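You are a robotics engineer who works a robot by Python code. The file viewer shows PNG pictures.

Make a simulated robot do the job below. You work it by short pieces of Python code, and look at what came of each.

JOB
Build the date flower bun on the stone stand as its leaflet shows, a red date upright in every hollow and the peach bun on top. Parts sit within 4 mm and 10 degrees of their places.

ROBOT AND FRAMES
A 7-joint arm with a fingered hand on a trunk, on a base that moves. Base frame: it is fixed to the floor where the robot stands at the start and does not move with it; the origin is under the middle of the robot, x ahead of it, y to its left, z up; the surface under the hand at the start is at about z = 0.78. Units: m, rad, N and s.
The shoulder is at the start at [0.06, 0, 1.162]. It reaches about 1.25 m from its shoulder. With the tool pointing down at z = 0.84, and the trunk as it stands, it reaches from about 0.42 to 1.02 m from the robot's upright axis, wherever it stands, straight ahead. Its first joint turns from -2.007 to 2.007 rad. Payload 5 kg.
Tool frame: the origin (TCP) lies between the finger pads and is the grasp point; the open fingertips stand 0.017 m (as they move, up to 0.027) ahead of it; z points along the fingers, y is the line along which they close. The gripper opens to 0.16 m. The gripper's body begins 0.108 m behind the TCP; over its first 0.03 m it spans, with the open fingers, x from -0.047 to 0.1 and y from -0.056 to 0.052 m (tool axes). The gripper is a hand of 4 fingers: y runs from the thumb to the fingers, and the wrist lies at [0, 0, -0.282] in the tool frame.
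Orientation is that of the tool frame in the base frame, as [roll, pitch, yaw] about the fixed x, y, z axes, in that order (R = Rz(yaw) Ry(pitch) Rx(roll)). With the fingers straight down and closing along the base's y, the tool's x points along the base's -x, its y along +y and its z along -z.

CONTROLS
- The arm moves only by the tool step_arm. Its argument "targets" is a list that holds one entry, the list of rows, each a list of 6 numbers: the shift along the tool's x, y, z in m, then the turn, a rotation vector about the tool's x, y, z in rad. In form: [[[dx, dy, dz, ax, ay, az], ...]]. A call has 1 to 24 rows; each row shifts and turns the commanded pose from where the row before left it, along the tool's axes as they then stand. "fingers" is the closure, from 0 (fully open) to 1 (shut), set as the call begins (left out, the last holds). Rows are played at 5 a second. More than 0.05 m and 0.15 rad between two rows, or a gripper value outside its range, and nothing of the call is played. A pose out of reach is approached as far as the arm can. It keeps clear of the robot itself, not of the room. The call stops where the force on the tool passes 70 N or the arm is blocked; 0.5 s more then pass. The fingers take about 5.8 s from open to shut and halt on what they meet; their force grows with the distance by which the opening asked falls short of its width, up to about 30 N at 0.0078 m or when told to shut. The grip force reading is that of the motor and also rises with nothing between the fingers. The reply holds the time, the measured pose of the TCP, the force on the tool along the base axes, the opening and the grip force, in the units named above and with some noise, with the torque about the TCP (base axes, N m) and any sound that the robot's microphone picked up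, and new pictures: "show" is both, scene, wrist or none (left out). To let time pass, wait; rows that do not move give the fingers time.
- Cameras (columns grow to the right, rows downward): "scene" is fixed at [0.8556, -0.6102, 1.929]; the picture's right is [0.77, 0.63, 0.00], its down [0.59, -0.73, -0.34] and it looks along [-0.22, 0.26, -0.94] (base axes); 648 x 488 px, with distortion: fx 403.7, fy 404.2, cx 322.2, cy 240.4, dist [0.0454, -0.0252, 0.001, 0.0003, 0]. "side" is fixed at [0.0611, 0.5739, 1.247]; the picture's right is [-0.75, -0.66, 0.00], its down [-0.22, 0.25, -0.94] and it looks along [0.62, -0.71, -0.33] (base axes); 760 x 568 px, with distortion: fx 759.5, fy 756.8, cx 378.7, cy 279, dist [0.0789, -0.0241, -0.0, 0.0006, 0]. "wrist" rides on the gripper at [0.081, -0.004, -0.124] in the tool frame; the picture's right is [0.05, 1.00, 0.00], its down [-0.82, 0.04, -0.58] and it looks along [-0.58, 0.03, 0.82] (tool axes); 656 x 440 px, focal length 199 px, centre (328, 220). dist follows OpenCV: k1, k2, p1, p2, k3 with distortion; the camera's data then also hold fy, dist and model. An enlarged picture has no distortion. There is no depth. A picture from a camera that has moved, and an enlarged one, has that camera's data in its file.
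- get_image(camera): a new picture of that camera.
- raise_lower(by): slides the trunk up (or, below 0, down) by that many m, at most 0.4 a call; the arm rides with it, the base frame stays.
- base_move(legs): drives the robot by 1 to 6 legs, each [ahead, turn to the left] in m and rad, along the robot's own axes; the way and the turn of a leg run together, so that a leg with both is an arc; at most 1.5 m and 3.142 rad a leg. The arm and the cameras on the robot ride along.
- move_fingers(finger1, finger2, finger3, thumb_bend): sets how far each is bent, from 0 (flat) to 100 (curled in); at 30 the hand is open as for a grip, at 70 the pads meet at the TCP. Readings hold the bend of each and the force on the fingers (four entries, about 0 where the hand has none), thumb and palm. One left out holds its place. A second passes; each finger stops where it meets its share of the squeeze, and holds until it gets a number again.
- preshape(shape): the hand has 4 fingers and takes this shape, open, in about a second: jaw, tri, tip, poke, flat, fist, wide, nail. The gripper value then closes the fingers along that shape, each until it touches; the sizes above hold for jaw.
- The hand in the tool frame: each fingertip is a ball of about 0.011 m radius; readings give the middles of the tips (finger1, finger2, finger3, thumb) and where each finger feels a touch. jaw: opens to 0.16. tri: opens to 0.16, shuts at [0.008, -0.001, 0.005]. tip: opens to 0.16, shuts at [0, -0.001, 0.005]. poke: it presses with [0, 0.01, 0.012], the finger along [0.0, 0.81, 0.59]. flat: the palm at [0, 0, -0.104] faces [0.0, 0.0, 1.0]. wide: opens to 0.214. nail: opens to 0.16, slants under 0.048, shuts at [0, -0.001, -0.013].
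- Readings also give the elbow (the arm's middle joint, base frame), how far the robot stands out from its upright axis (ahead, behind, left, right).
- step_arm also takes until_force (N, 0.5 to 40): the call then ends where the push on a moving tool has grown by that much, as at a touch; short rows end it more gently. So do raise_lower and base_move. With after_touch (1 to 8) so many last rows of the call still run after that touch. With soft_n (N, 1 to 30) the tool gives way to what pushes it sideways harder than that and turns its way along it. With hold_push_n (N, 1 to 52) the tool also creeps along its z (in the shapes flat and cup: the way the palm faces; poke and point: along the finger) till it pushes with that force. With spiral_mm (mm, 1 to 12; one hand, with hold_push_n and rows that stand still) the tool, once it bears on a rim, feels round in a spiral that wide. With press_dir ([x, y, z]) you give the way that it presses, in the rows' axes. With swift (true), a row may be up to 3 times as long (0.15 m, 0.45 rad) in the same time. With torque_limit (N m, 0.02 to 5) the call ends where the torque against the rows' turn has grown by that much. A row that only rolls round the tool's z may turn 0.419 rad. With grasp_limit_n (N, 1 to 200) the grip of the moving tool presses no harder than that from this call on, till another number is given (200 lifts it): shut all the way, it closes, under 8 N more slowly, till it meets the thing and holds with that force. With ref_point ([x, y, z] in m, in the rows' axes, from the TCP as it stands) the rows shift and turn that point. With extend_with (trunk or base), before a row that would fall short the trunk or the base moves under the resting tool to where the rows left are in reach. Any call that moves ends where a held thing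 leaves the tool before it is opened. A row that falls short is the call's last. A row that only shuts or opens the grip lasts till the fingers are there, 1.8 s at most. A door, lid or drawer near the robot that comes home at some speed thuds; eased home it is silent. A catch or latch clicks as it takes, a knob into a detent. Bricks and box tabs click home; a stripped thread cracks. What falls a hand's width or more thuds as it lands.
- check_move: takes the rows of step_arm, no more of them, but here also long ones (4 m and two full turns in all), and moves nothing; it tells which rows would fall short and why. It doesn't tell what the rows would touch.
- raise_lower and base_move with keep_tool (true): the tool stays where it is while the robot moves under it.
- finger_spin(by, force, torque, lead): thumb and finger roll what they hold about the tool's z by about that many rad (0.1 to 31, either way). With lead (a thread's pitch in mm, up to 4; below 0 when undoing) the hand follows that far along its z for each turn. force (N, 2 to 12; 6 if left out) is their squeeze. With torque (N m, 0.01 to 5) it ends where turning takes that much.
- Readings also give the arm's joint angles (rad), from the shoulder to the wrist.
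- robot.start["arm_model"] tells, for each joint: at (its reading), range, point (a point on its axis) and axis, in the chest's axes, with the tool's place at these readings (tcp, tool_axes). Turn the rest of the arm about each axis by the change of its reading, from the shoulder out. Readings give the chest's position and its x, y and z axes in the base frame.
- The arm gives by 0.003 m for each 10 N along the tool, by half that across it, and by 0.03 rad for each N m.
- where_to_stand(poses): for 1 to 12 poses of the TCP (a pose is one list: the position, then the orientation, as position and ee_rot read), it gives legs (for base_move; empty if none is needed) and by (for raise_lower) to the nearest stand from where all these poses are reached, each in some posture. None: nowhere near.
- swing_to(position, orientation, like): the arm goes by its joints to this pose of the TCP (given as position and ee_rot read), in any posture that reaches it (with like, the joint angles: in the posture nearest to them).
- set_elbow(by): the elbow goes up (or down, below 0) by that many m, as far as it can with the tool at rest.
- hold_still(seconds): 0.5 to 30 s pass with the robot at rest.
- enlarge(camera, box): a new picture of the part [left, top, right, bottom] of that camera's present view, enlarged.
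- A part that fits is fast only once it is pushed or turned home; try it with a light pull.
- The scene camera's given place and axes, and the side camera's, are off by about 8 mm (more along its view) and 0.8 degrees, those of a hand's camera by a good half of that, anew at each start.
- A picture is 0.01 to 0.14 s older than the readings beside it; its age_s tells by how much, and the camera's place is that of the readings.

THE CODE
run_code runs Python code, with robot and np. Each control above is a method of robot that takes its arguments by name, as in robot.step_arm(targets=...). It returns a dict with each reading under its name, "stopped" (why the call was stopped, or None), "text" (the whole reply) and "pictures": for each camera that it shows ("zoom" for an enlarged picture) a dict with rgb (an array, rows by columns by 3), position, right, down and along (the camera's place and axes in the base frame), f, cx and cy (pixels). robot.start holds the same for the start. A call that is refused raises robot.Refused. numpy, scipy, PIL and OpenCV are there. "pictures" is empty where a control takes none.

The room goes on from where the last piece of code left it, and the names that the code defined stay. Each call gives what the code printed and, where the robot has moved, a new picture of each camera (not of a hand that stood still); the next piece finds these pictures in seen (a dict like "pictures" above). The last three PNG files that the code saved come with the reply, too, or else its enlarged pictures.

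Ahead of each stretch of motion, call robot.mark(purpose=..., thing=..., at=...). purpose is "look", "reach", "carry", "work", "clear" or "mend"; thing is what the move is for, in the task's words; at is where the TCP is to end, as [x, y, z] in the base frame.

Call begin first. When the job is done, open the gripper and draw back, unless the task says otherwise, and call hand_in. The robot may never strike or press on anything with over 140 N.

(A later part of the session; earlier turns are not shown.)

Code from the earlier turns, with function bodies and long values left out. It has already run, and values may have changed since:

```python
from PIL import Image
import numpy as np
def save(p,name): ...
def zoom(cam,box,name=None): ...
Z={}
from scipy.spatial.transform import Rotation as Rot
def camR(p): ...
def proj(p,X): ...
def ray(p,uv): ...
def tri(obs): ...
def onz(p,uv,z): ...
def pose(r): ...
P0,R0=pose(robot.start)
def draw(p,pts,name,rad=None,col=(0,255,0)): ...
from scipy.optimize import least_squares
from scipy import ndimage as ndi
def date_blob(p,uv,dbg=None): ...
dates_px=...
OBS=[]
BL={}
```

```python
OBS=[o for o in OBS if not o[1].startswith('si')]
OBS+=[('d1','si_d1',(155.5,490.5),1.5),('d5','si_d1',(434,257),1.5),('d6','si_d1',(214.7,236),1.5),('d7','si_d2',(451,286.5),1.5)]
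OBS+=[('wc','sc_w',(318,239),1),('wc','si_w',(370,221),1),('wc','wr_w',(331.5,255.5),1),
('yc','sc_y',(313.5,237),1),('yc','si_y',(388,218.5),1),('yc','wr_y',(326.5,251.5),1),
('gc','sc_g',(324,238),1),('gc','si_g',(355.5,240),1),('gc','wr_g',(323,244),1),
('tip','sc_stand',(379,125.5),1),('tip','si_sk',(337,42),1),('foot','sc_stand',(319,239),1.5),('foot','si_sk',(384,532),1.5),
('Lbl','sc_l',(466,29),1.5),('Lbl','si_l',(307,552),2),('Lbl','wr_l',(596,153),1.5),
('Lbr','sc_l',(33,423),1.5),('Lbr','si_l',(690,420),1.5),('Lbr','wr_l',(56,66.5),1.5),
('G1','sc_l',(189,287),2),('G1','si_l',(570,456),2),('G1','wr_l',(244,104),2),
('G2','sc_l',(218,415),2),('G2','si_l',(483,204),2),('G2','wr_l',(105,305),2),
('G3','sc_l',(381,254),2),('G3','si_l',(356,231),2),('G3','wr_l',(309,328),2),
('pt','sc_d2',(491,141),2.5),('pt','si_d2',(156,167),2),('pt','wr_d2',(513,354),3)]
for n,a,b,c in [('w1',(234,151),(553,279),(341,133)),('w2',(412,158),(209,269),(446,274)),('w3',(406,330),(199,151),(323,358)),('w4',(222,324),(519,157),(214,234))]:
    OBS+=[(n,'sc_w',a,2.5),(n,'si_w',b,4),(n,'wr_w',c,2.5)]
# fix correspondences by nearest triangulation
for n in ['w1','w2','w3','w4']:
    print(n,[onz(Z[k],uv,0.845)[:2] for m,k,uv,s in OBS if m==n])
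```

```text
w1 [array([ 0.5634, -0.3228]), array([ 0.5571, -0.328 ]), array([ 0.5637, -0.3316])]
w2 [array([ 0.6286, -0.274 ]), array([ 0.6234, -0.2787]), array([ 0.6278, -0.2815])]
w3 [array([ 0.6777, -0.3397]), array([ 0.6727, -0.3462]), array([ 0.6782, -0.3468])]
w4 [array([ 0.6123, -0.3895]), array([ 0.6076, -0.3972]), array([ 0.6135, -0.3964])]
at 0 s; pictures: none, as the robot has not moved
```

```python
CAL={'sc':np.zeros(6),'si':np.zeros(6),'wr':np.zeros(6)}
def corr(p,c):
    R=camR(p); u,s,vt=np.linalg.svd(R); R=u@vt
    R2=Rot.from_rotvec(c[3:6]).as_matrix().T@R
    q=dict(p); q['position']=np.array(p['position'])+c[:3]@R; q['right'],q['down'],q['along']=R2; return q
PERPOSE={}
def C(k):
    q=corr(Z[k],CAL[k[:2]])
    if k[:2]=='wr':
        key=tuple(np.round(Z[k]['position'],4))
        if key in PERPOSE: q=corr(q,PERPOSE[key])
    return q
EXTRA=[]  # functions(pts)->residual list
TOBS=[]   # (name,zkey,uv,sigma,(P,R)) points that ride with the tool
PTS={}
def BA(verbose=True):
    global CAL,PTS,PERPOSE
    names=sorted({o[0] for o in OBS}); tn=sorted({o[0] for o in TOBS})
    keys=sorted({tuple(np.round(Z[o[1]]['position'],4)) for o in OBS if o[1][:2]=='wr'})
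    X0=[PTS[n] if n in PTS else tri([(C(k),uv) for m,k,uv,s in OBS if m==n])[0] for n in names]+[PTS.get(n,np.zeros(3)) for n in tn]
    x0=np.r_[CAL['sc'],CAL['si'],CAL['wr'],np.zeros(6*len(keys)),np.ravel(X0)]
    o0=18+6*len(keys)
    zk=sorted({o[1] for o in OBS}|{o[1] for o in TOBS})
    def f(x,det=False):
        cal={'sc':x[:6],'si':x[6:12],'wr':x[12:18]}; pp={k:x[18+6*i:24+6*i] for i,k in enumerate(keys)}
        pts=dict(zip(names+tn,x[o0:].reshape(-1,3)))
        cams={};cams0={}
        for k in zk:
            q=corr(Z[k],cal[k[:2]]);cams0[k]=q
            if k[:2]=='wr':
                kk=tuple(np.round(Z[k]['position'],4))
                if kk in pp: q=corr(q,pp[kk])
            cams[k]=q
        res=[(proj(cams[k],pts[n])[0]-uv)/s for n,k,uv,s in OBS]
        res+=[(proj(cams0[k],T[0]+T[1]@pts[n])[0]-uv)/s for n,k,uv,s,T in TOBS]
        if det: return cal,pts,pp,res
        sg=np.array([.005,.005,.008,.008,.008,.008])
        res+=[cal['sc']/sg,cal['si']/sg,cal['wr']/(sg*.55)]
        res+=[v/np.array([.0004]*3+[.001]*3) for v in pp.values()]
        for e in EXTRA: res.append(np.ravel(e(pts)))
        return np.concatenate(res)
    s=least_squares(f,x0,x_scale=1e-3)
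    CAL,PTS,PERPOSE,res=f(s.x,True)
    cov=np.linalg.inv(s.jac.T@s.jac); sd=np.sqrt(np.diag(cov))
    if verbose:
        print('cost',s.cost,'n',len(s.fun),len(s.x))
        for i,k in enumerate(['sc','si','wr']): print(k,CAL[k],sd[6*i:6*i+6])
        for i,n in enumerate(names+tn): print(n,PTS[n],sd[o0+3*i:o0+3+3*i]*1000)
        for o,r in zip(OBS+TOBS,res):
            if np.abs(r).max()>2: print('  big',o[:3],r)
dn=['d%d'%i for i in range(1,9)]
EXTRA.append(lambda p:[(p[d][2]-np.mean([p[e][2] for e in dn]))/0.0003 for d in dn])
EXTRA.append(lambda p:(p['tip'][:2]-p['foot'][:2])/0.0003)
EXTRA.append(lambda p:[(p['Lbl'][2]-p['Lbr'][2])/0.0005])
EXTRA.append(lambda p:[(p[d][2]-np.mean([p['w%d'%i][2] for i in range(1,5)]))/0.0005 for d in ['w1','w2','w3','w4']])
BA()
```

```text
cost 37.77990360274543 n 165 93
sc [ 0.0005 -0.0009 -0.0146 -0.0103 -0.0026 -0.0053] [0.0037 0.0037 0.0058 0.0029 0.0032 0.0032]
si [ 0.0012 -0.0036  0.0099 -0.0098 -0.0058  0.    ] [0.0035 0.0036 0.0058 0.0023 0.003  0.0025]
wr [ 0.0016 -0.0021  0.0036  0.0025 -0.0008  0.0037] [0.0024 0.0024 0.0032 0.0032 0.0026 0.0026]
G1 [ 0.6712 -0.802   0.7934] [3.8872 4.7521 4.4948]
G2 [ 0.7619 -0.8181  0.9421] [3.935  4.7047 3.9005]
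G3 [ 0.7767 -0.6829  0.9449] [3.7887 4.0222 3.8461]
Lbl [ 0.705  -0.5278  0.7908] [3.5721 3.3941 4.3685]
Lbr [ 0.6482 -0.9385  0.7908] [4.0304 5.4517 4.3784]
d1 [ 0.714  -0.0702  0.7999] [3.2544 2.8835 4.1648]
d2 [ 0.7196 -0.1099  0.7999] [3.2753 2.8375 4.1875]
d3 [ 0.7081 -0.1705  0.7999] [3.2513 2.736  4.1866]
d4 [ 0.7015 -0.2164  0.7999] [3.2456 2.6988 4.1859]
d5 [ 0.7609 -0.2328  0.7999] [3.4032 2.7574 4.182 ]
d6 [ 0.8201 -0.2019  0.8   ] [3.5856 2.8355 4.1949]
d7 [ 0.7703 -0.3736  0.7999] [3.5027 2.9079 4.1903]
d8 [ 0.7656 -0.4347  0.8   ] [3.5377 3.0427 4.1867]
foot [0.7307 0.1381 0.8008] [3.3416 3.4905 4.1857]
gc [ 0.8116 -0.1132  0.8089] [3.5149 2.8964 4.1664]
pt [ 0.8007 -0.2993  0.8428] [3.534  2.8494 4.0581]
tip [0.7306 0.138  0.9081] [3.3147 3.4751 3.7213]
w1 [ 0.5653 -0.3309  0.8344] [3.0983 2.7479 4.0049]
w2 [ 0.6313 -0.2806  0.8344] [3.1637 2.731  4.0078]
w3 [ 0.6814 -0.3473  0.8343] [3.3042 2.8534 4.0148]
w4 [ 0.6155 -0.3978  0.8343] [3.212  2.9089 4.0116]
wc [ 0.6232 -0.3389  0.8326] [3.112  2.7    3.9784]
yc [ 0.6102 -0.1157  0.8288] [3.019  2.686  3.9617]
  big ('G2', 'si_l', (483, 204)) [-2.8882  1.7046]
  big ('G2', 'wr_l', (105, 305)) [-2.5549 -1.174 ]
  big ('pt', 'sc_d2', (491, 141)) [-2.056  -0.3397]
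at 0 s; pictures: none, as the robot has not moved
```

```python
def sq(k,cs,z):
    P=np.array([onz(C(k),c,z) for c in cs]); e=np.roll(P,-1,0)-P
    return np.linalg.norm(e,axis=1)*1000,(np.degrees(np.arctan2(e[:,1],e[:,0]))+45)%90-45
print('white hole',sq('sc_w',[(318.5,226.5),(331,239.5),(317.5,251.5),(305,238.5)],PTS['wc'][2]))
print('white hole',sq('si_w',[(368.5,213),(394,222),(371.5,230),(346,221)],PTS['wc'][2]))
print('yel hole',sq('sc_y',[(314,222.5),(330,238),(313,252),(298,236.5)],PTS['yc'][2]))
print('yel hole',sq('si_y',[(389.5,207),(416.5,219),(387,230.5),(360,218)],PTS['yc'][2]))
print('gr hole',sq('sc_g',[(317,219.5),(344.5,232),(331,257),(304,244)],PTS['gc'][2]))
for i in range(1,5):
    v=PTS['w%d'%i]-PTS['wc']; print(np.linalg.norm(v[:2]),np.degrees(np.arctan2(v[1],v[0])))
for n,a,b,c in [('y1',(314,134),(378,299),(441,183)),('y2',(426,240),(190,203),(373,349)),('y3',(312,341),(395,128),(212,319)),('y4',(200,232),(586,217),(273,146))]:
    X,e=tri([(C('sc_y'),a),(C('si_y'),b),(C('wr_y'),c)]); v=X-PTS['yc']; print(n,X,e,np.linalg.norm(v[:2]),np.degrees(np.arctan2(v[1],v[0])))
def width(k,X,px):
    p=C(k); c=camR(p)@(X-p['position']); u=c[0]/c[2]
    return px*c[2]/p['f']/np.sqrt(1+u*u)*1000
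print('white petal d',width('si_w',PTS['w2'],380-36),width('sc_w',PTS['w3'],496-315),'hollow',width('sc_w',PTS['w3'],46),width('si_w',PTS['w2'],102))
print('yel petal d',width('sc_y',PTS['yc'],391-229.5),'hollow',width('sc_y',PTS['yc'],54))
print('green petal d',width('sc_g',PTS['gc'],346-220))
for c in [(240,211),(353,173),(399,287),(283,321)]:
    v=onz(C('sc_g'),c,0.801)-PTS['gc']; print(v,np.linalg.norm(v[:2]),np.degrees(np.arctan2(v[1],v[0])))
print('peach d',width('si_d2',PTS['pt'],266-45),width('sc_d2',PTS['pt']-[0,0,.03],545-399))
DA={}
for d in dn:
    out=[]
    for (dd,k),pts in BL.items():
        if dd==d and k[:2]!='si':
            p=C(k); P=np.array([onz(p,u,PTS[d][2])[:2] for u in pts[::3]]); w,v=np.linalg.eigh(np.cov(P.T)); a=v[:,1]; 
            out.append((round(np.degrees(np.arctan(a[1]/a[0])),1),np.round(np.ptp(P@v,axis=0)*1000,1)))
    DA[d]=out[0][0]; print(d,out)
zf=PTS['foot'][2]
P=np.array([onz(C('si_sk'),c,zf) for c in [(359,530),(376,544),(410,533)]]); e=np.diff(P,axis=0); print(P,np.linalg.norm(e,axis=1),np.degrees(np.arctan2(e[:,1],e[:,0])))
def up(p,box,name,s=4):
    im=Image.fromarray(p['rgb']).crop(box); im=im.resize((im.width*s,im.height*s),Image.BICUBIC); im.save(name)
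up(Z['si_sk'],(330,470,450,570),'a.png',7); up(Z['si_sk'],(290,30,410,130),'b.png',7); up(Z['sc_stand'],(290,110,410,260),'c.png',5)
```

```text
white hole (array([8.565 , 8.513 , 8.5506, 8.5285]), array([-7.981 , -7.3748, -7.8784, -7.2796]))
white hole (array([8.2492, 8.4318, 8.2131, 8.4743]), array([-7.094 , -8.7227, -6.7903, -8.4696]))
yel hole (array([8.6629, 8.7721, 8.4025, 8.5094]), array([ -8.4915,  -9.0551, -10.2927,  -7.2911]))
yel hole (array([8.0044, 8.5095, 8.1353, 8.3932]), array([-5.6726, -8.0602, -6.5387, -8.9816]))
gr hole (array([8.7084, 9.0517, 8.6213, 8.8457]), array([12.8255,  9.1908, 11.4889,  9.6865]))
0.05846686357222111 172.0882200198262
0.05888944982587913 82.14101022541168
0.05874800066302461 -8.175179683487054
0.059422904100689046 -97.50054729008315
y1 [ 0.5852 -0.0828  0.8305] [np.float64(0.98), np.float64(0.72), np.float64(1.24)] 0.0413048280611053 127.22453997526435
y2 [ 0.6439 -0.0906  0.8308] [np.float64(0.2), np.float64(0.17), np.float64(0.05)] 0.042069331589954635 36.62596980818519
y3 [ 0.6361 -0.1504  0.8299] [np.float64(0.33), np.float64(0.12), np.float64(0.41)] 0.043329863466427136 -53.25214291219396
y4 [ 0.5767 -0.1419  0.8301] [np.float64(0.36), np.float64(0.78), np.float64(0.93)] 0.04249665667392593 -141.9418195468688
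white petal d 82.94667426346697 82.36830330029595 hollow 20.933380949246484 24.594653415330324
yel petal d 60.35446580113642 hollow 20.180440577469763
green petal d 36.02716933875512
[-0.0247 -0.0055 -0.0079] 0.025286710927263843 -167.4986525173623
[-0.0058  0.0258 -0.0079] 0.026415134346817786 102.69801203902965
[ 0.0253  0.0048 -0.0079] 0.025777743498589026 10.841905318965098
[ 0.0051 -0.0256 -0.0079] 0.026074893051179975 -78.67165000893073
peach d 50.594161186057796 51.1678398076274
d1 [(np.float64(19.6), array([22.5, 34.4])), (np.float64(22.1), array([20.9, 40.4]))]
d2 [(np.float64(-6.5), array([21.8, 34.9])), (np.float64(0.8), array([22. , 38.6]))]
d3 [(np.float64(2.4), array([21.7, 34.9])), (np.float64(5.6), array([20.9, 38.5]))]
d4 [(np.float64(39.3), array([21.5, 34.4])), (np.float64(35.7), array([21. , 37.3]))]
d5 [(np.float64(81.4), array([20.9, 35.8])), (np.float64(74.7), array([24.9, 35.5]))]
d6 [(np.float64(31.8), array([21.6, 35. ])), (np.float64(26.6), array([21.1, 41.3]))]
d7 [(np.float64(-75.1), array([20.8, 35. ])), (np.float64(-68.5), array([24. , 37.2]))]
d8 [(np.float64(40.2), array([21., 34.])), (np.float64(34.2), array([24.9, 36.1]))]
[[0.7351 0.1409 0.8008]
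 [0.728  0.1419 0.8008]
 [0.7264 0.1348 0.8008]] [0.0072 0.0072] [ 172.2573 -102.5067]
at 0 s; pictures: a.png, b.png, c.png
```

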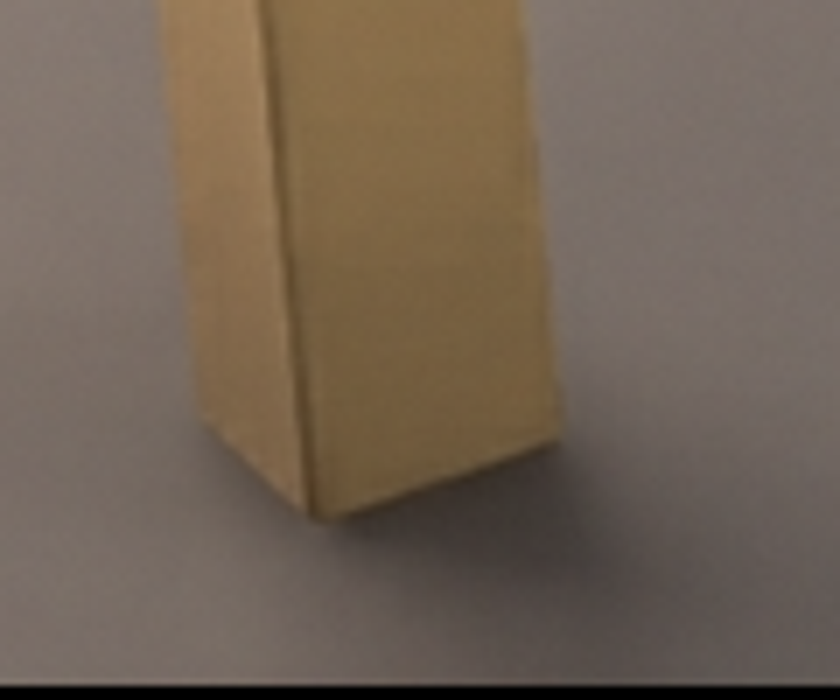

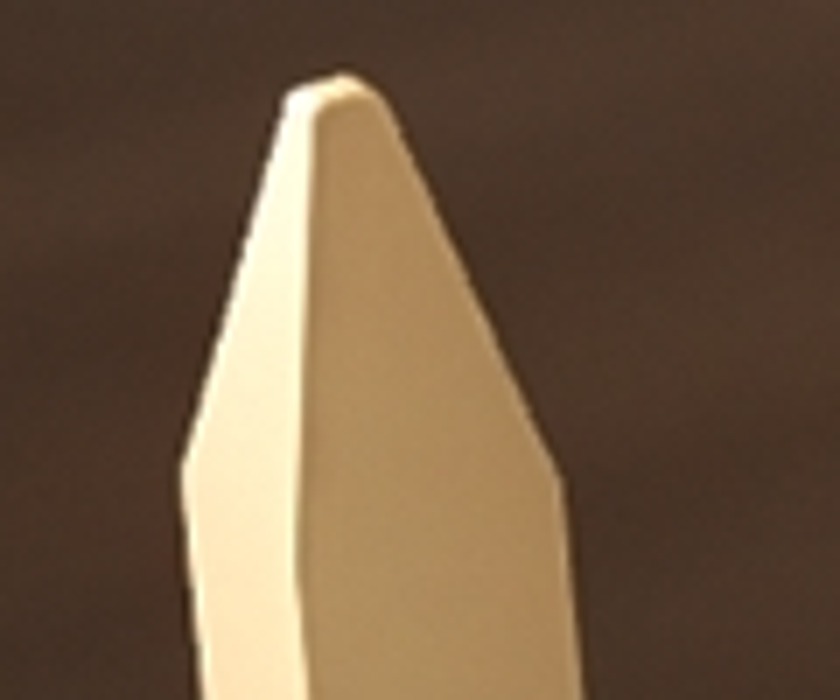

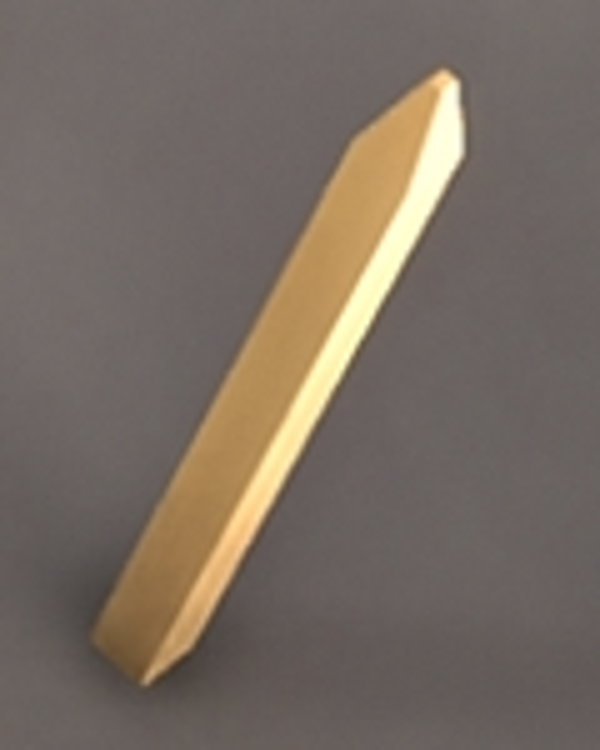

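```python
Z['sc_all']=zoom('scene',[250,60,648,400],'a.png')
Z['si_all']=zoom('side',[0,0,560,420],'b.png')
```

```text
at 0 s; pictures: a.png, b.png
```

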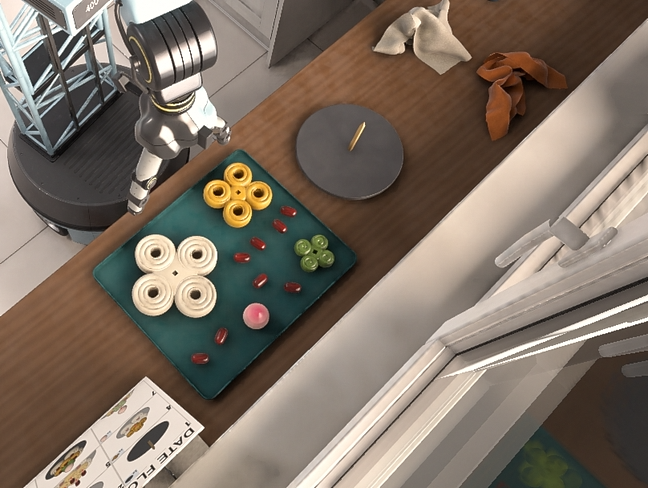

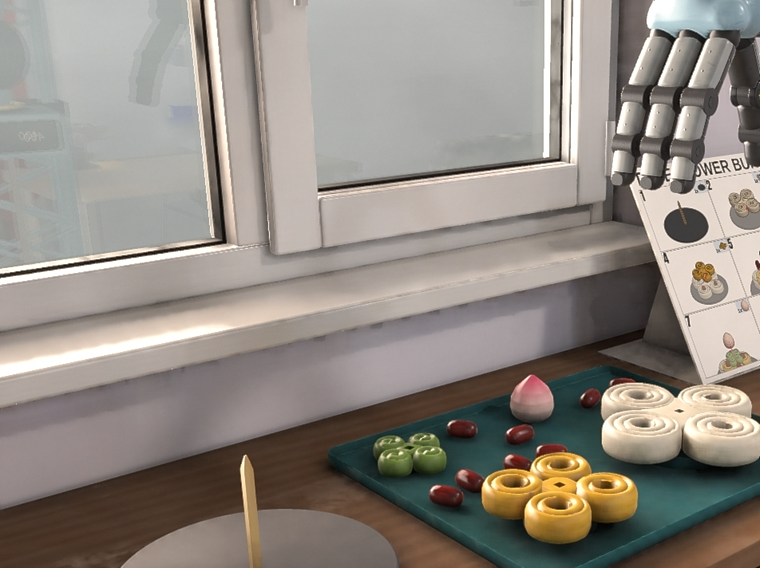

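```python
def plane(p,a,b):
    o,d1=ray(p,a);o,d2=ray(p,b);n=np.cross(d1,d2);return o,n/np.linalg.norm(n)
o,n=plane(C('sc_all'),(206,456),(648,20))
for uv in [(0,378),(330,311),(650,245),(0,408),(650,264)]:
    q,d=ray(C('si_all'),uv); print('sill',q+d*((o-q)@n)/(d@n))
for uv in [(0,509),(300,427),(640,331)]: print('wall',onz(C('si_all'),uv,0.785))
for uv in [(92,272),(238,148),(358,259),(210,400)]: print('tray',onz(C('sc_all'),uv,0.797))
from scipy.spatial.transform import Slerp
from scipy.interpolate import PchipInterpolator
def RT(psi,t=0.):
    # psi: azimuth of tool x (deg); t>0: camera side up, fingers lean toward psi
    return (Rot.from_euler('z',psi,degrees=True)*Rot.from_euler('y',-t,degrees=True)).as_matrix()@np.diag([1.,-1,-1])
print(RT(180),RT(0,45))
CMD=[np.array([0.5642,-0.2672,1.1135]),RT(180)]
def rows_from(poses,start=None):
    P,R=start or CMD; rows=[]
    for p,r in poses:
        rows.append([float(v) for v in np.r_[R.T@(p-P),Rot.from_matrix(R.T@r).as_rotvec()]]); P,R=p,r
    return rows
def path(wps,v=0.03,w=0.11,nmin=3):
    # wps: list of (x,y,z,psi,t), first = present
    W=np.array(wps,float)
    seg=[max(np.linalg.norm(b[:3]-a[:3])/v,np.radians(np.hypot(*(b[3:]-a[3:])))/w,1e-3) for a,b in zip(W[:-1],W[1:])]
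    s=np.r_[0,np.cumsum(seg)]; f=PchipInterpolator(s,W)
    n=max(nmin,int(np.ceil(s[-1]+1.5)))
    k=np.arange(n)+.5; vel=np.minimum(1,np.minimum(k,n-k)/2.0); u=np.cumsum(vel)/vel.sum()*s[-1]
    return f(u)
ST=np.r_[CMD[0],180,0.]
LOG=[]
def brief(r):
    print('stop',r['stopped'],'t',r['time_s'],'pos',r['position'],'err',np.round((np.array(r['position'])-CMD[0])*1000,1),'rerr',np.round(np.degrees(Rot.from_matrix(pose(r)[1]@CMD[1].T).as_rotvec()),2))
    print('  F',r['wrist_force'],'T',r['wrist_torque'],'gap',r['finger_gap'],'grip',r['grip_force'],'ff',r['finger forces'],'q',r['joint angles'])
def go(wps,v=0.03,w=0.11,nmin=3,still=0,**kw):
    global ST,CMD,last
    S=path([ST]+list(wps),v,w,nmin); S=np.r_[S,np.repeat(S[-1:],still,0)]
    poses=[(s[:3],RT(s[3],s[4])) for s in S]; rows=rows_from(poses)
    assert len(rows)<=24,len(rows)
    r=robot.step_arm(targets=[rows],**kw); last=r
    ST=S[-1].copy(); CMD=list(poses[-1]); LOG.append((ST.copy(),r['position'],r['ee_rot'],r['stopped'])); brief(r)
    return r
def chk(wps):
    r=robot.check_move(targets=[rows_from([(np.array(s[:3]),RT(s[3],s[4])) for s in wps])]); print(r['text']); return r
r=chk([(0.623,-0.339,0.90,127,0),(0.623,-0.339,0.823,127,0),(0.623,-0.339,0.95,127,0),(0.731,0.138,0.95,124.5,0),(0.731,0.138,0.82,124.5,0)])
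print(r.keys())
```

```text
sill [0.9924 0.2146 0.9331]
sill [ 0.946  -0.1257  0.9307]
sill [ 0.8751 -0.6452  0.9286]
sill [0.9936 0.2188 0.905 ]
sill [ 0.8753 -0.6477  0.9006]
wall [1.0443 0.2167 0.785 ]
wall [ 0.9924 -0.1076  0.785 ]
wall [ 0.9112 -0.6827  0.785 ]
tray [ 0.4822 -0.4376  0.797 ]
tray [ 0.5369 -0.0156  0.797 ]
tray [ 0.8893 -0.0645  0.797 ]
tray [ 0.8306 -0.4844  0.797 ]
[[-1.  0.  0.]
 [ 0.  1.  0.]
 [ 0.  0. -1.]] [[ 0.7071  0.      0.7071]
 [ 0.     -1.      0.    ]
 [ 0.7071  0.     -0.7071]]
every row is in reach
fingertips at the last pose, as now bent (base frame): [[0.788, 0.213, 0.813], [0.805, 0.189, 0.813], [0.822, 0.164, 0.813], [0.655, 0.086, 0.816]]
dict_keys(['stopped', 'text', 'every row is in reach', 'fingertips at the last pose, as now bent (base frame)', 'pictures'])
at 0 s; pictures: scene, wrist, side
```

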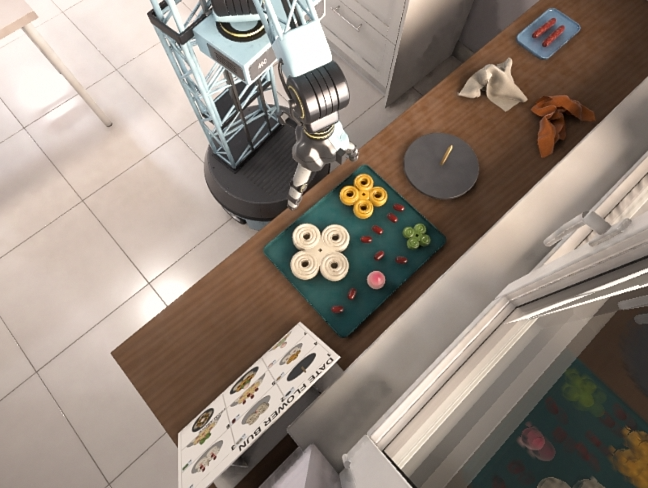

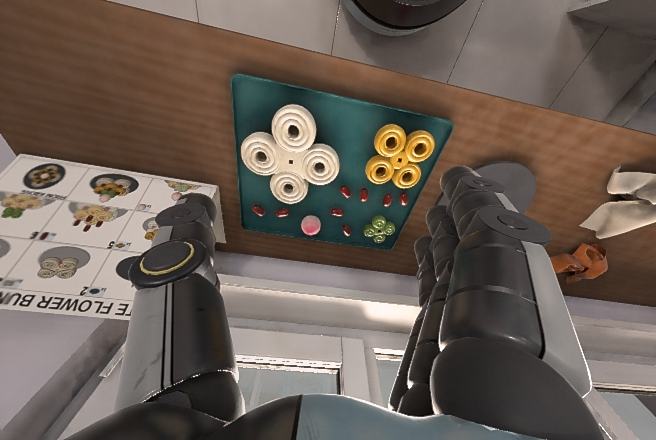

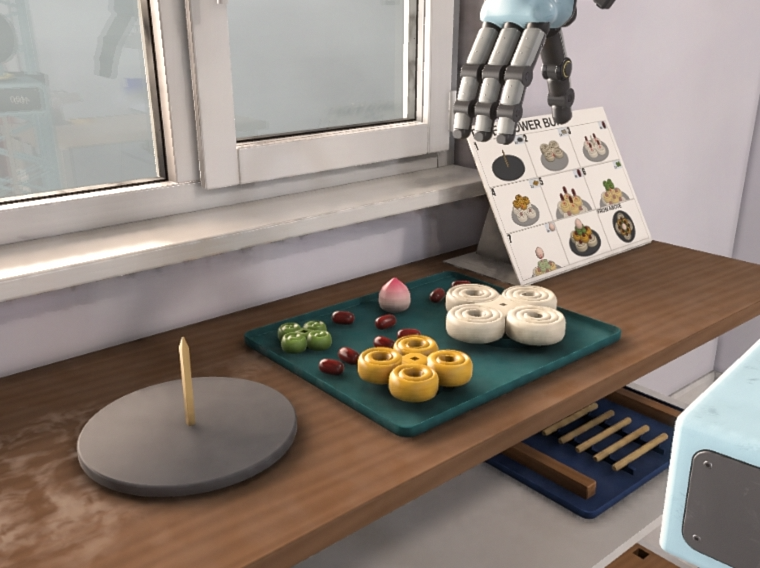

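```python
robot.mark(purpose='reach',thing='white flower layer',at=[0.623,-0.339,0.824])
r=robot.preshape(shape='tip'); print(r['text'])
r=go([(0.623,-0.339,0.89,127.1,0)])
print(r['fingertips'],r['bend'])
```

```text
time_s: 0.9
position: [0.5637, -0.2666, 1.1141]
ee_rot: [-3.141, 0.0, -3.141]
wrist_force: [-0.5, 0.0, -0.2]
wrist_torque: [0.0, 0.01, 0.0]
finger_gap: 0.16
grip_force: 0.0
shape: tip
bend: [4.0, 30.0, 4.0, 25.0]
finger forces: [0.0, 0.0, 0.0, 0.1, 0.0, 0.0]
fingertips: [[0.0301, 0.1235, -0.0141], [0.0005, 0.0905, 0.0069], [-0.0299, 0.1224, -0.0149], [-0.0003, -0.0928, 0.0038]]
joint angles: [0.784, 0.281, 0.347, 1.936, -0.117, 0.944, -1.951]
elbow: [0.1955, -0.1142, 1.6335]
trunk travel left (down, up): [-0.517, 0.473]
robot x, y, heading: [-0.001, -0.002, 0.002]
stands out: [0.629, 0.31, 0.35, 0.376]
chest position: [0.0002, -0.0001, 1.1612]
chest axes: [[1.0, 0.0, -0.0001], [0.0, 1.0, 0.0], [0.0001, 0.0, 1.0]]
stop None t 3.4 pos [0.6211, -0.339, 0.8898] err [-1.9  0.  -0.2] rerr [-0.01  0.39 -0.07]
  F [0.0, 0.1, -0.3] T [0.01, 0.02, -0.01] gap 0.16 grip 0.0 ff [0.0, 0.0, 0.1, 0.1, 0.1, 0.0] q [0.595, 0.693, 0.07, 1.822, -0.079, 0.635, -1.124]
[[0.0292, 0.1254, -0.0158], [-0.0001, 0.0897, 0.0067], [-0.0295, 0.1245, -0.015], [-0.0003, -0.0928, 0.0038]] [1.0, 30.0, 1.0, 30.0]
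at 3 s; pictures: scene, wrist, side
```

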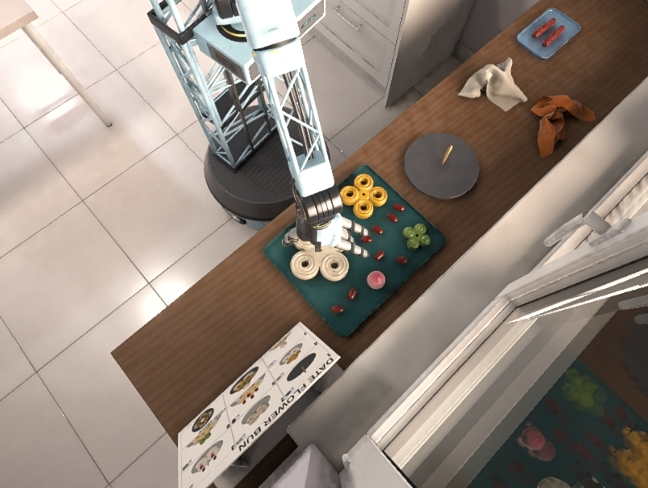

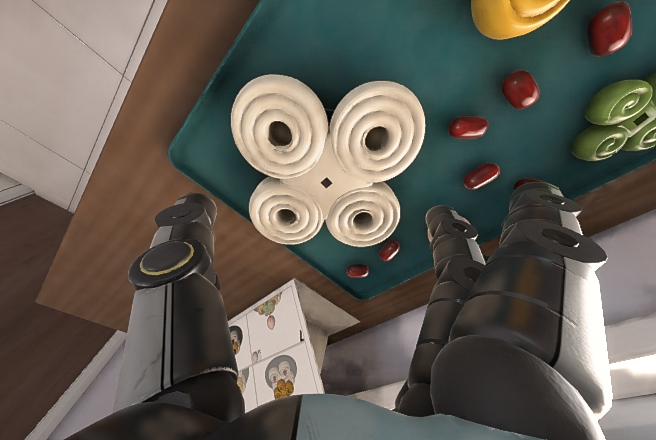

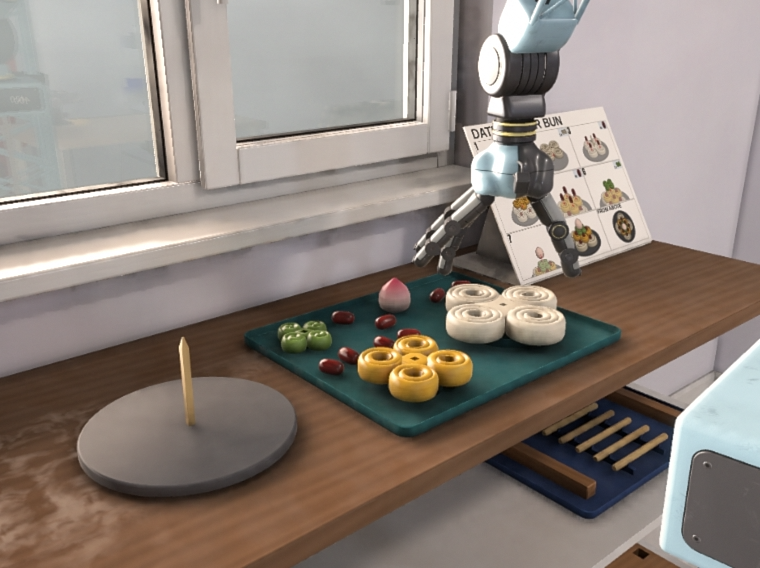

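```python
T1=pose(last)
Z['wr1_w']=zoom('wrist',[225,70,430,250],'a.png')
Z['wr1_d']=zoom('wrist',[430,0,656,200],'b.png')
Z['wr1_l']=zoom('wrist',[270,230,420,330],'c.png')
Z['si_h1']=zoom('side',[400,135,600,285])
print(Z['wr1_w']['position'],seen['wrist']['position'],T1[1].T@(Z['wr1_w']['position']-T1[0]), R0.T@(Z['wr_w']['position']-P0))
print(camR(Z['wr1_w'])@T1[1]); print(camR(Z['wr_w'])@R0)
for k,ns in [('wr1_w',['wc','w1','w2','w3','w4']),('wr1_d',['d2','d3','d4','d5','gc']),('wr1_l',['d7','d8','Lbl'])]:
    for n in ns: print(k,n,proj(C(k),PTS[n]))
```

```text
[ 0.5692 -0.2773  1.0151] [ 0.5692 -0.2773  1.0151] [ 0.081 -0.005 -0.125] [ 0.0811 -0.0052 -0.1238]
[[ 0.0514  0.9986 -0.0022]
 [-0.8154  0.0408 -0.5776]
 [-0.5767  0.0314  0.8163]]
[[ 0.0517  0.9987 -0.0005]
 [-0.8155  0.042  -0.5772]
 [-0.5765  0.0303  0.8166]]
wr1_w wc [[331.4686 278.3169]]
wr1_w w1 [[217.1439 164.0422]]
wr1_w w2 [[457.1214 174.9762]]
wr1_w w3 [[419.5591 370.5275]]
wr1_w w4 [[232.4079 364.268 ]]
wr1_d d2 [[563.7643  65.3554]]
wr1_d d3 [[365.3699 198.5522]]
wr1_d d4 [[248.3483 281.8367]]
wr1_d d5 [[276.5549 389.4931]]
wr1_d gc [[632.9883 263.0366]]
wr1_l d7 [[530.2002  94.3014]]
wr1_l d8 [[389.7534 183.1954]]
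wr1_l Lbl [[107.9955 220.534 ]]
at 3 s; pictures: a.png, b.png, c.png
```

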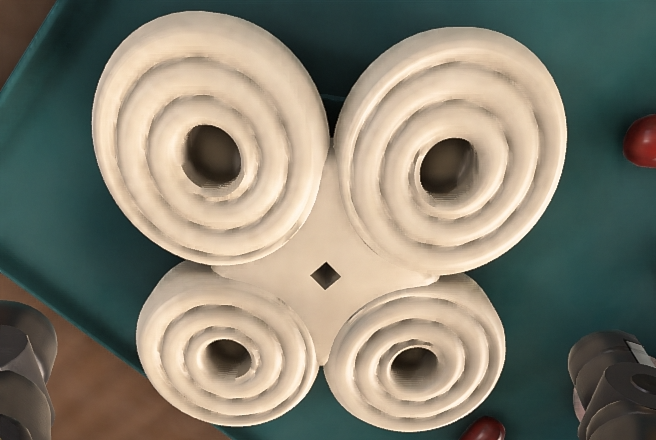

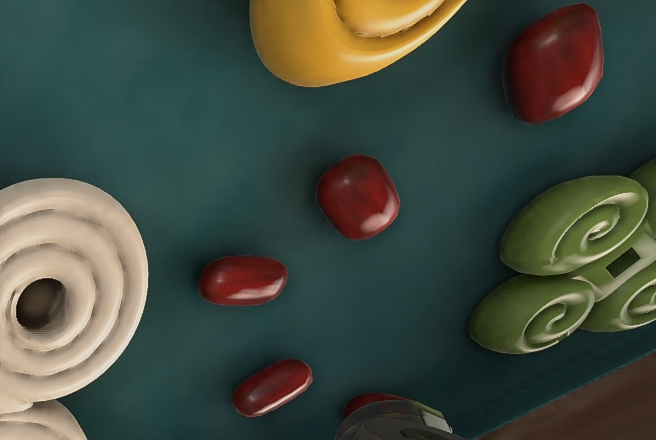

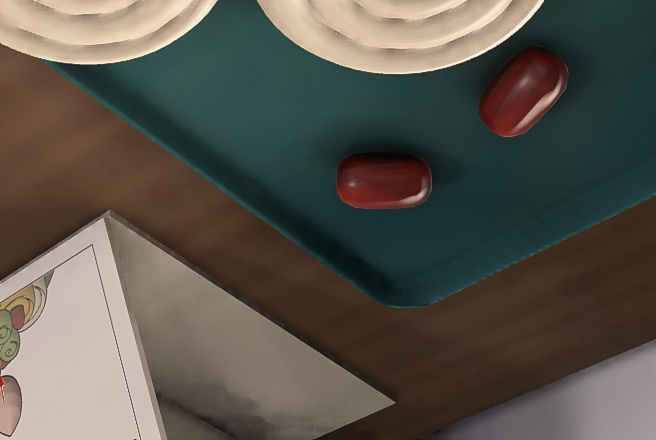

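```python
OBS+=[('wc','wr1_w',(325.5,276),1),('w1','wr1_w',(214,160),4),('w2','wr1_w',(447,169),4),('w3','wr1_w',(412,365),4),('w4','wr1_w',(228,359),4),
('d2','wr1_d',(553,64),2.5),('d3','wr1_d',(357.5,197.5),1.5),('d4','wr1_d',(243,280),1),('d5','wr1_d',(273,388),1),('gc','wr1_d',(623,263),1),
('d7','wr1_l',(523.5,91.5),1),('d8','wr1_l',(384,181),1),('Lbl','wr1_l',(104,215),3)]
BA(); save(Z['si_h1'],'a.png')
p=C('si_w')
# heights: front bottom and top of the near petals
for n,uv in [('w2',(210,451)),('w1',(565,462))]:
    o,d=ray(p,uv); c=PTS[n]; h=d[:2]/np.linalg.norm(d[:2]); s=((c[:2]-o[:2])@h-0.037)/np.linalg.norm(d[:2]); print(n,'bottom z',(o+d*s))
```

```text
cost 43.43648423349748 n 197 99
sc [ 0.0005 -0.0015 -0.016  -0.0096 -0.0033 -0.0045] [0.0035 0.0032 0.0041 0.0027 0.0029 0.0029]
si [ 0.0009 -0.0027  0.0057 -0.0105 -0.0052 -0.    ] [0.0031 0.0032 0.0036 0.0021 0.0028 0.0023]
wr [ 0.0025 -0.0029  0.0025  0.0046 -0.0004  0.004 ] [0.001  0.0018 0.0025 0.002  0.0022 0.0026]
G1 [ 0.6692 -0.8024  0.7918] [1.9745 2.3965 3.505 ]
G2 [ 0.7604 -0.8186  0.9408] [2.0868 2.309  3.246 ]
G3 [ 0.7752 -0.6831  0.9436] [1.9169 1.9374 3.2259]
Lbl [ 0.7032 -0.5272  0.7889] [1.4814 1.509  3.2986]
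Lbr [ 0.6461 -0.9395  0.789 ] [2.1307 2.6911 3.3133]
d1 [ 0.7125 -0.0686  0.7985] [1.4087 1.4696 3.1589]
d2 [ 0.718  -0.1084  0.7985] [1.3664 1.4005 3.1687]
d3 [ 0.7065 -0.1693  0.7985] [1.2736 1.2699 3.1688]
d4 [ 0.6999 -0.2151  0.7985] [1.2199 1.1887 3.1689]
d5 [ 0.7595 -0.2316  0.7986] [1.3414 1.2632 3.1644]
d6 [ 0.8188 -0.2008  0.7985] [1.5143 1.4145 3.1774]
d7 [ 0.7688 -0.3729  0.7984] [1.3643 1.2086 3.1658]
d8 [ 0.7641 -0.4341  0.7986] [1.3978 1.2406 3.1629]
foot [0.7295 0.1401 0.7994] [1.8486 2.019  3.2131]
gc [ 0.8104 -0.1119  0.8074] [1.5384 1.509  3.1809]
pt [ 0.7993 -0.2984  0.8414] [1.4871 1.3659 3.1623]
tip [0.7294 0.1401 0.907 ] [1.8418 2.0079 3.0351]
w1 [ 0.5634 -0.3298  0.833 ] [1.0824 1.1599 3.1044]
w2 [ 0.6292 -0.2795  0.833 ] [1.1984 1.2109 3.1075]
w3 [ 0.6795 -0.3464  0.8328] [1.3219 1.2786 3.1135]
w4 [ 0.6135 -0.397   0.8329] [1.2044 1.2432 3.1105]
wc [ 0.6213 -0.3381  0.8312] [1.0168 1.009  3.0583]
yc [ 0.6084 -0.1142  0.8276] [1.1616 1.2551 3.0572]
  big ('G2', 'si_l', (483, 204)) [-2.9836  1.698 ]
  big ('G2', 'wr_l', (105, 305)) [-2.6131 -1.2754]
  big ('pt', 'sc_d2', (491, 141)) [-2.1003 -0.3288]
w2 bottom z [ 0.6075 -0.2495  0.8024]
w1 bottom z [ 0.5409 -0.2999  0.8023]
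at 3 s; pictures: a.png
```

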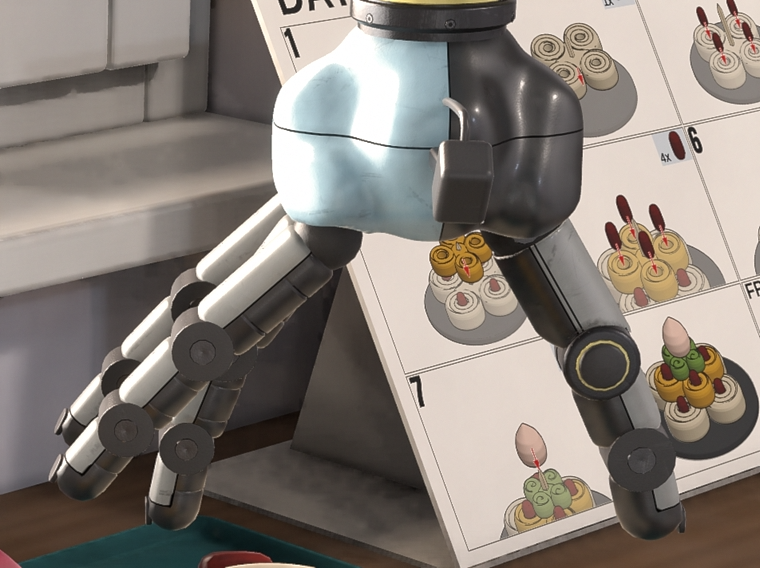

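```python
tipsT=np.array([[0.03,0.125,-0.0155],[0,0.090,0.0068],[-0.03,0.125,-0.0155],[0,-0.0928,0.0038]])
tips1=T1[0]+tipsT@T1[1].T
Z['si_f1']=zoom('side',[405,225,485,285]); Z['si_t1']=zoom('side',[530,225,610,285])
draw(C('si_f1'),tips1,'a.png',0.011);draw(C('si_t1'),tips1,'b.png',0.011)
Z['wr1_f']=zoom('wrist',[140,150,600,330]); draw(C('wr1_f'),tips1,'c.png',0.011)
print(proj(C('si_f1'),tips1),proj(C('si_t1'),tips1))
```

```text
[[ 138.0039  347.8409]
 [ 366.5566  427.7913]
 [ 148.4183  230.3125]
 [1559.69    431.3671]] [[-1037.2534   347.7825]
 [ -807.779    428.0554]
 [-1026.7971   229.7801]
 [  390.1663   431.6455]]
at 3 s; pictures: a.png, b.png, c.png
```

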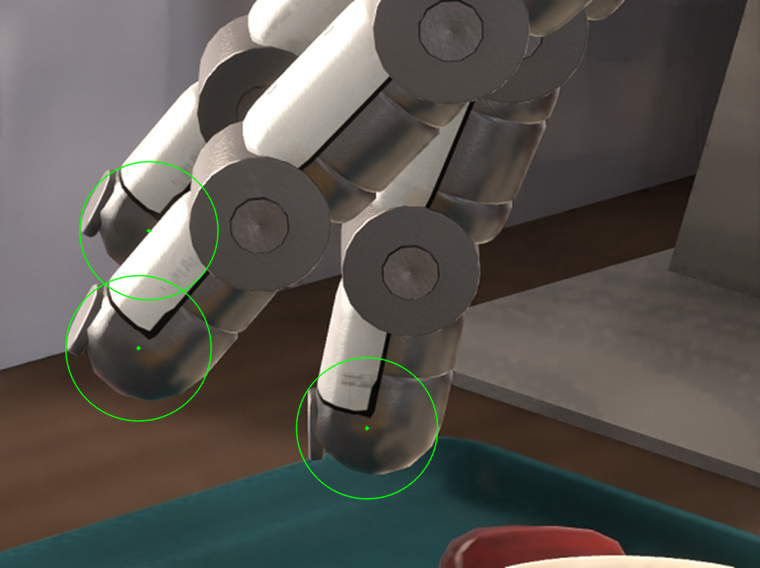

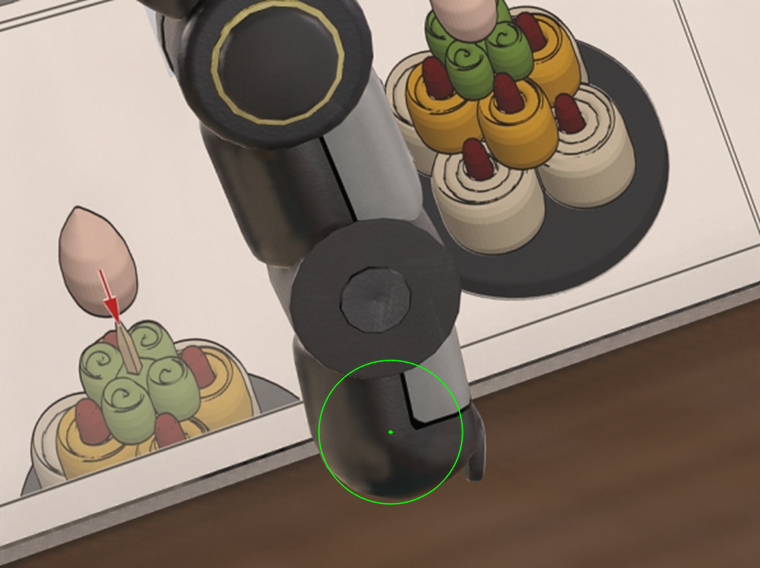

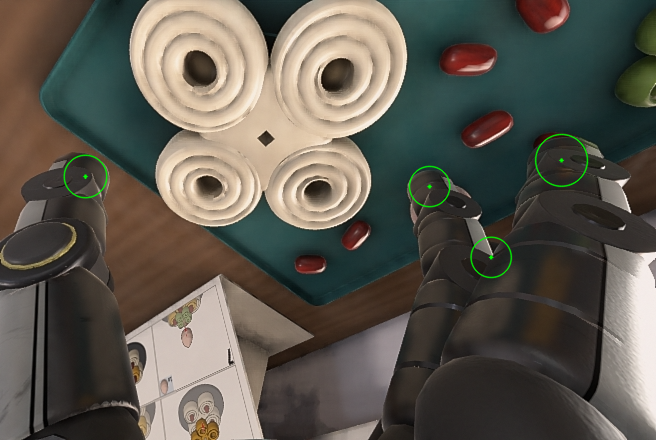

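```python
TOBS+=[('f2','si_f1',(378,412),2,T1),('f1','si_f1',(152,336),2,T1),('th','si_t1',(391,417),2,T1)]
PTS['f2'],PTS['f1'],PTS['th']=tipsT[1],tipsT[0],tipsT[3]
EXTRA.append(lambda p:np.r_[p['f2']-tipsT[1],p['f1']-tipsT[0],p['th']-tipsT[3]]/0.0015)
OBS=[o for o in OBS if o[0]!='G2']
BA()
g=PTS['wc']+RT(127.1)@[0,0.001,0]
r=go([(g[0],g[1],0.8225,127.1,0)],v=0.016,fingers=0.06)
```

```text
cost 32.211099121161915 n 206 105
sc [-0.0006 -0.0014 -0.0161 -0.0098 -0.0019 -0.0054] [0.0035 0.0032 0.0034 0.0027 0.003  0.0029]
si [-0.0002  0.0009  0.0035 -0.0089 -0.0051  0.0005] [0.003  0.0023 0.0033 0.0021 0.0027 0.0022]
wr [ 0.0027 -0.0037  0.0037  0.0048  0.0009  0.0033] [0.0008 0.001  0.0013 0.0019 0.0023 0.0025]
G1 [ 0.6699 -0.8025  0.7898] [1.7441 2.3314 1.8111]
G3 [ 0.7759 -0.683   0.9419] [1.6431 1.907  1.5224]
Lbl [ 0.7038 -0.527   0.7869] [1.2145 1.4879 1.4093]
Lbr [ 0.6469 -0.9397  0.7869] [1.9059 2.5737 1.4303]
d1 [ 0.7129 -0.0674  0.7964] [1.2392 1.2367 1.1682]
d2 [ 0.7184 -0.1073  0.7964] [1.1808 1.195  1.1853]
d3 [ 0.707  -0.1683  0.7964] [1.0681 1.0982 1.1845]
d4 [ 0.7003 -0.2143  0.7964] [0.9967 1.0447 1.1838]
d5 [ 0.76   -0.2307  0.7965] [1.069  1.1274 1.1675]
d6 [ 0.8194 -0.1998  0.7965] [1.2214 1.2593 1.1895]
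d7 [ 0.7695 -0.3723  0.7964] [1.0311 1.1521 1.158 ]
d8 [ 0.7648 -0.4336  0.7966] [1.0592 1.2067 1.1687]
foot [0.7297 0.142  0.7972] [1.7511 1.6488 1.3548]
gc [ 0.811  -0.1107  0.8054] [1.2872 1.2924 1.2175]
pt [ 0.7999 -0.2977  0.8395] [1.1906 1.271  1.2268]
tip [0.7296 0.1419 0.905 ] [1.7451 1.6322 1.1978]
w1 [ 0.5636 -0.3294  0.8308] [0.9296 1.1026 1.1786]
w2 [ 0.6295 -0.2789  0.8308] [1.0254 1.1233 1.1801]
w3 [ 0.6799 -0.3459  0.8307] [1.1049 1.2223 1.1865]
w4 [ 0.6139 -0.3966  0.8308] [1.0125 1.209  1.1847]
wc [ 0.6217 -0.3377  0.8291] [0.7872 0.9403 1.0351]
yc [ 0.6087 -0.1131  0.8253] [1.0327 1.0536 1.0685]
f1 [ 0.03    0.1238 -0.0154] [1.4521 0.8015 0.9564]
f2 [-0.0002  0.089   0.0063] [1.4488 0.7646 0.9574]
th [-0.0001 -0.0925  0.0036] [1.4351 0.7375 0.976 ]
  big ('pt', 'sc_d2', (491, 141)) [-2.0944 -0.3872]
stop None t 5.0 pos [0.6232, -0.3375, 0.8224] err [ 0.7 -0.4 -0.1] rerr [-0.06  0.36  0.04]
  F [0.0, -0.2, -0.9] T [0.02, -0.01, -0.02] gap 0.1502 grip 0.1 ff [0.0, 0.0, 0.0, 0.0, 0.1, 0.1] q [0.585, 0.798, 0.061, 1.815, -0.091, 0.538, -1.114]
at 5 s; pictures: scene, wrist, side
```

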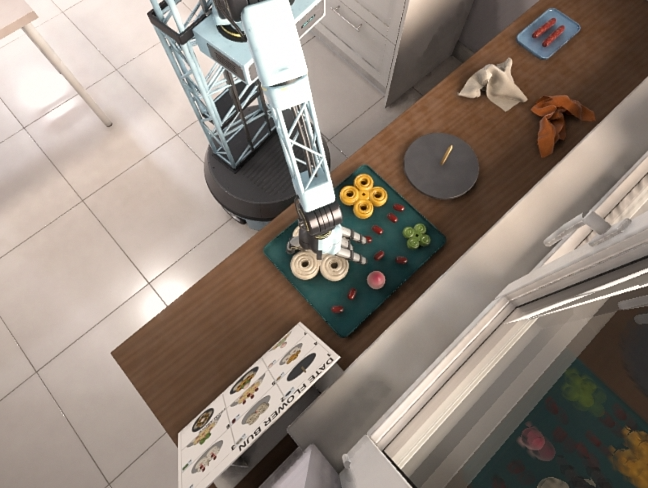

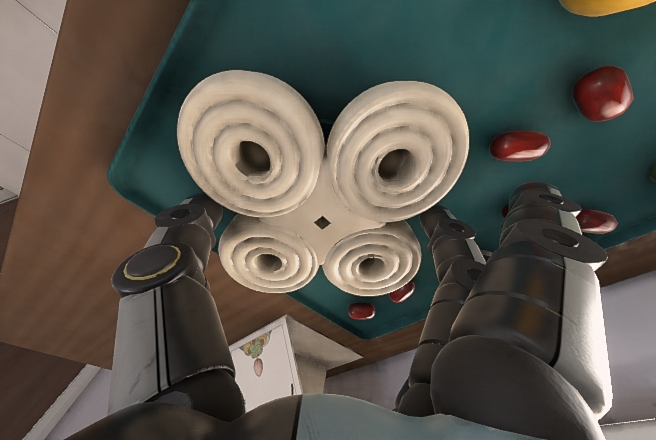

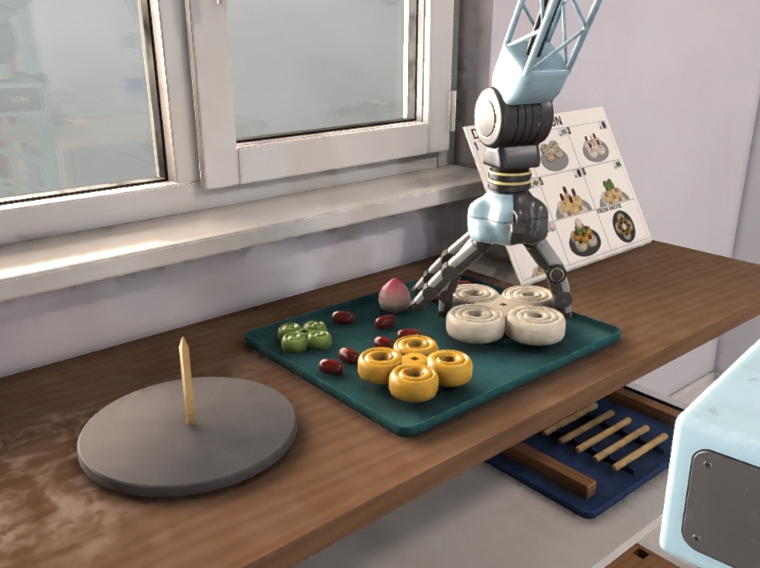

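```python
Z['wr2_w']=zoom('wrist',[270,185,380,259]); Z['wr2_d']=zoom('wrist',[470,40,656,180],'b.png'); Z['wr2_l']=zoom('wrist',[270,270,420,370],'c.png')
MNT=[(T1[1].T@(Z['wr1_w']['position']-T1[0]),camR(Z['wr1_w'])@T1[1]),(R0.T@(Z['wr_w']['position']-P0),camR(Z['wr_w'])@R0)]
def mnt(r=None):
    p=robot.get_image(camera='wrist')['pictures']['wrist']; P,R=pose(r or last); MNT.append((R.T@(p['position']-P),camR(p)@R))
mnt()
def dark_centroid(p,uv,rad=40,frac=0.6):
    g=p['rgb'].astype(float).mean(2); x0,y0=int(uv[0]-rad),int(uv[1]-rad); w=g[y0:y0+2*rad,x0:x0+2*rad]
    bg=np.median(w); m=w<bg*frac+w.min()*(1-frac); lab,n=ndi.label(m); sz=ndi.sum(m,lab,range(1,n+1)); mm=ndi.binary_fill_holes(lab==1+np.argmax(sz))
    ys,xs=np.nonzero(mm); return (x0+xs.mean(),y0+ys.mean()),len(xs)
print(proj(C('wr2_w'),PTS['wc']),dark_centroid(Z['wr2_w'],proj(C('wr2_w'),PTS['wc'])[0],70,0.8)); save(Z['wr2_w'],'a.png')
def grip(c,n=1,**kw):
    global last
    r=robot.step_arm(targets=[[[0.]*6]*n],fingers=c,**kw); last=r; brief(r); print('  tips',r['fingertips'],r['bend']); return r
r=grip(1.0,2,grasp_limit_n=12)
```

```text
[[318.8679 223.9877]] ((np.float64(312.3029578077425), np.float64(224.26337538060028)), 4598)
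stop None t 7.5 pos [0.6233, -0.3372, 0.8226] err [ 0.8 -0.1  0.1] rerr [ 0.01  0.27 -0.02]
  F [1.6, 0.8, -0.5] T [-0.02, 0.01, 0.03] gap 0.1158 grip 11.9 ff [0.1, 11.2, 0.0, 0.0, 9.5, 0.1] q [0.585, 0.798, 0.061, 1.815, -0.091, 0.536, -1.112]
  tips [[0.0299, 0.1045, -0.0007], [0.0002, 0.0672, 0.006], [-0.0296, 0.1047, -0.001], [-0.0003, -0.0723, 0.0049]] [19.0, 42.0, 19.0, 41.0]
at 8 s; pictures: scene, wrist, side, b.png, c.png, a.png
```

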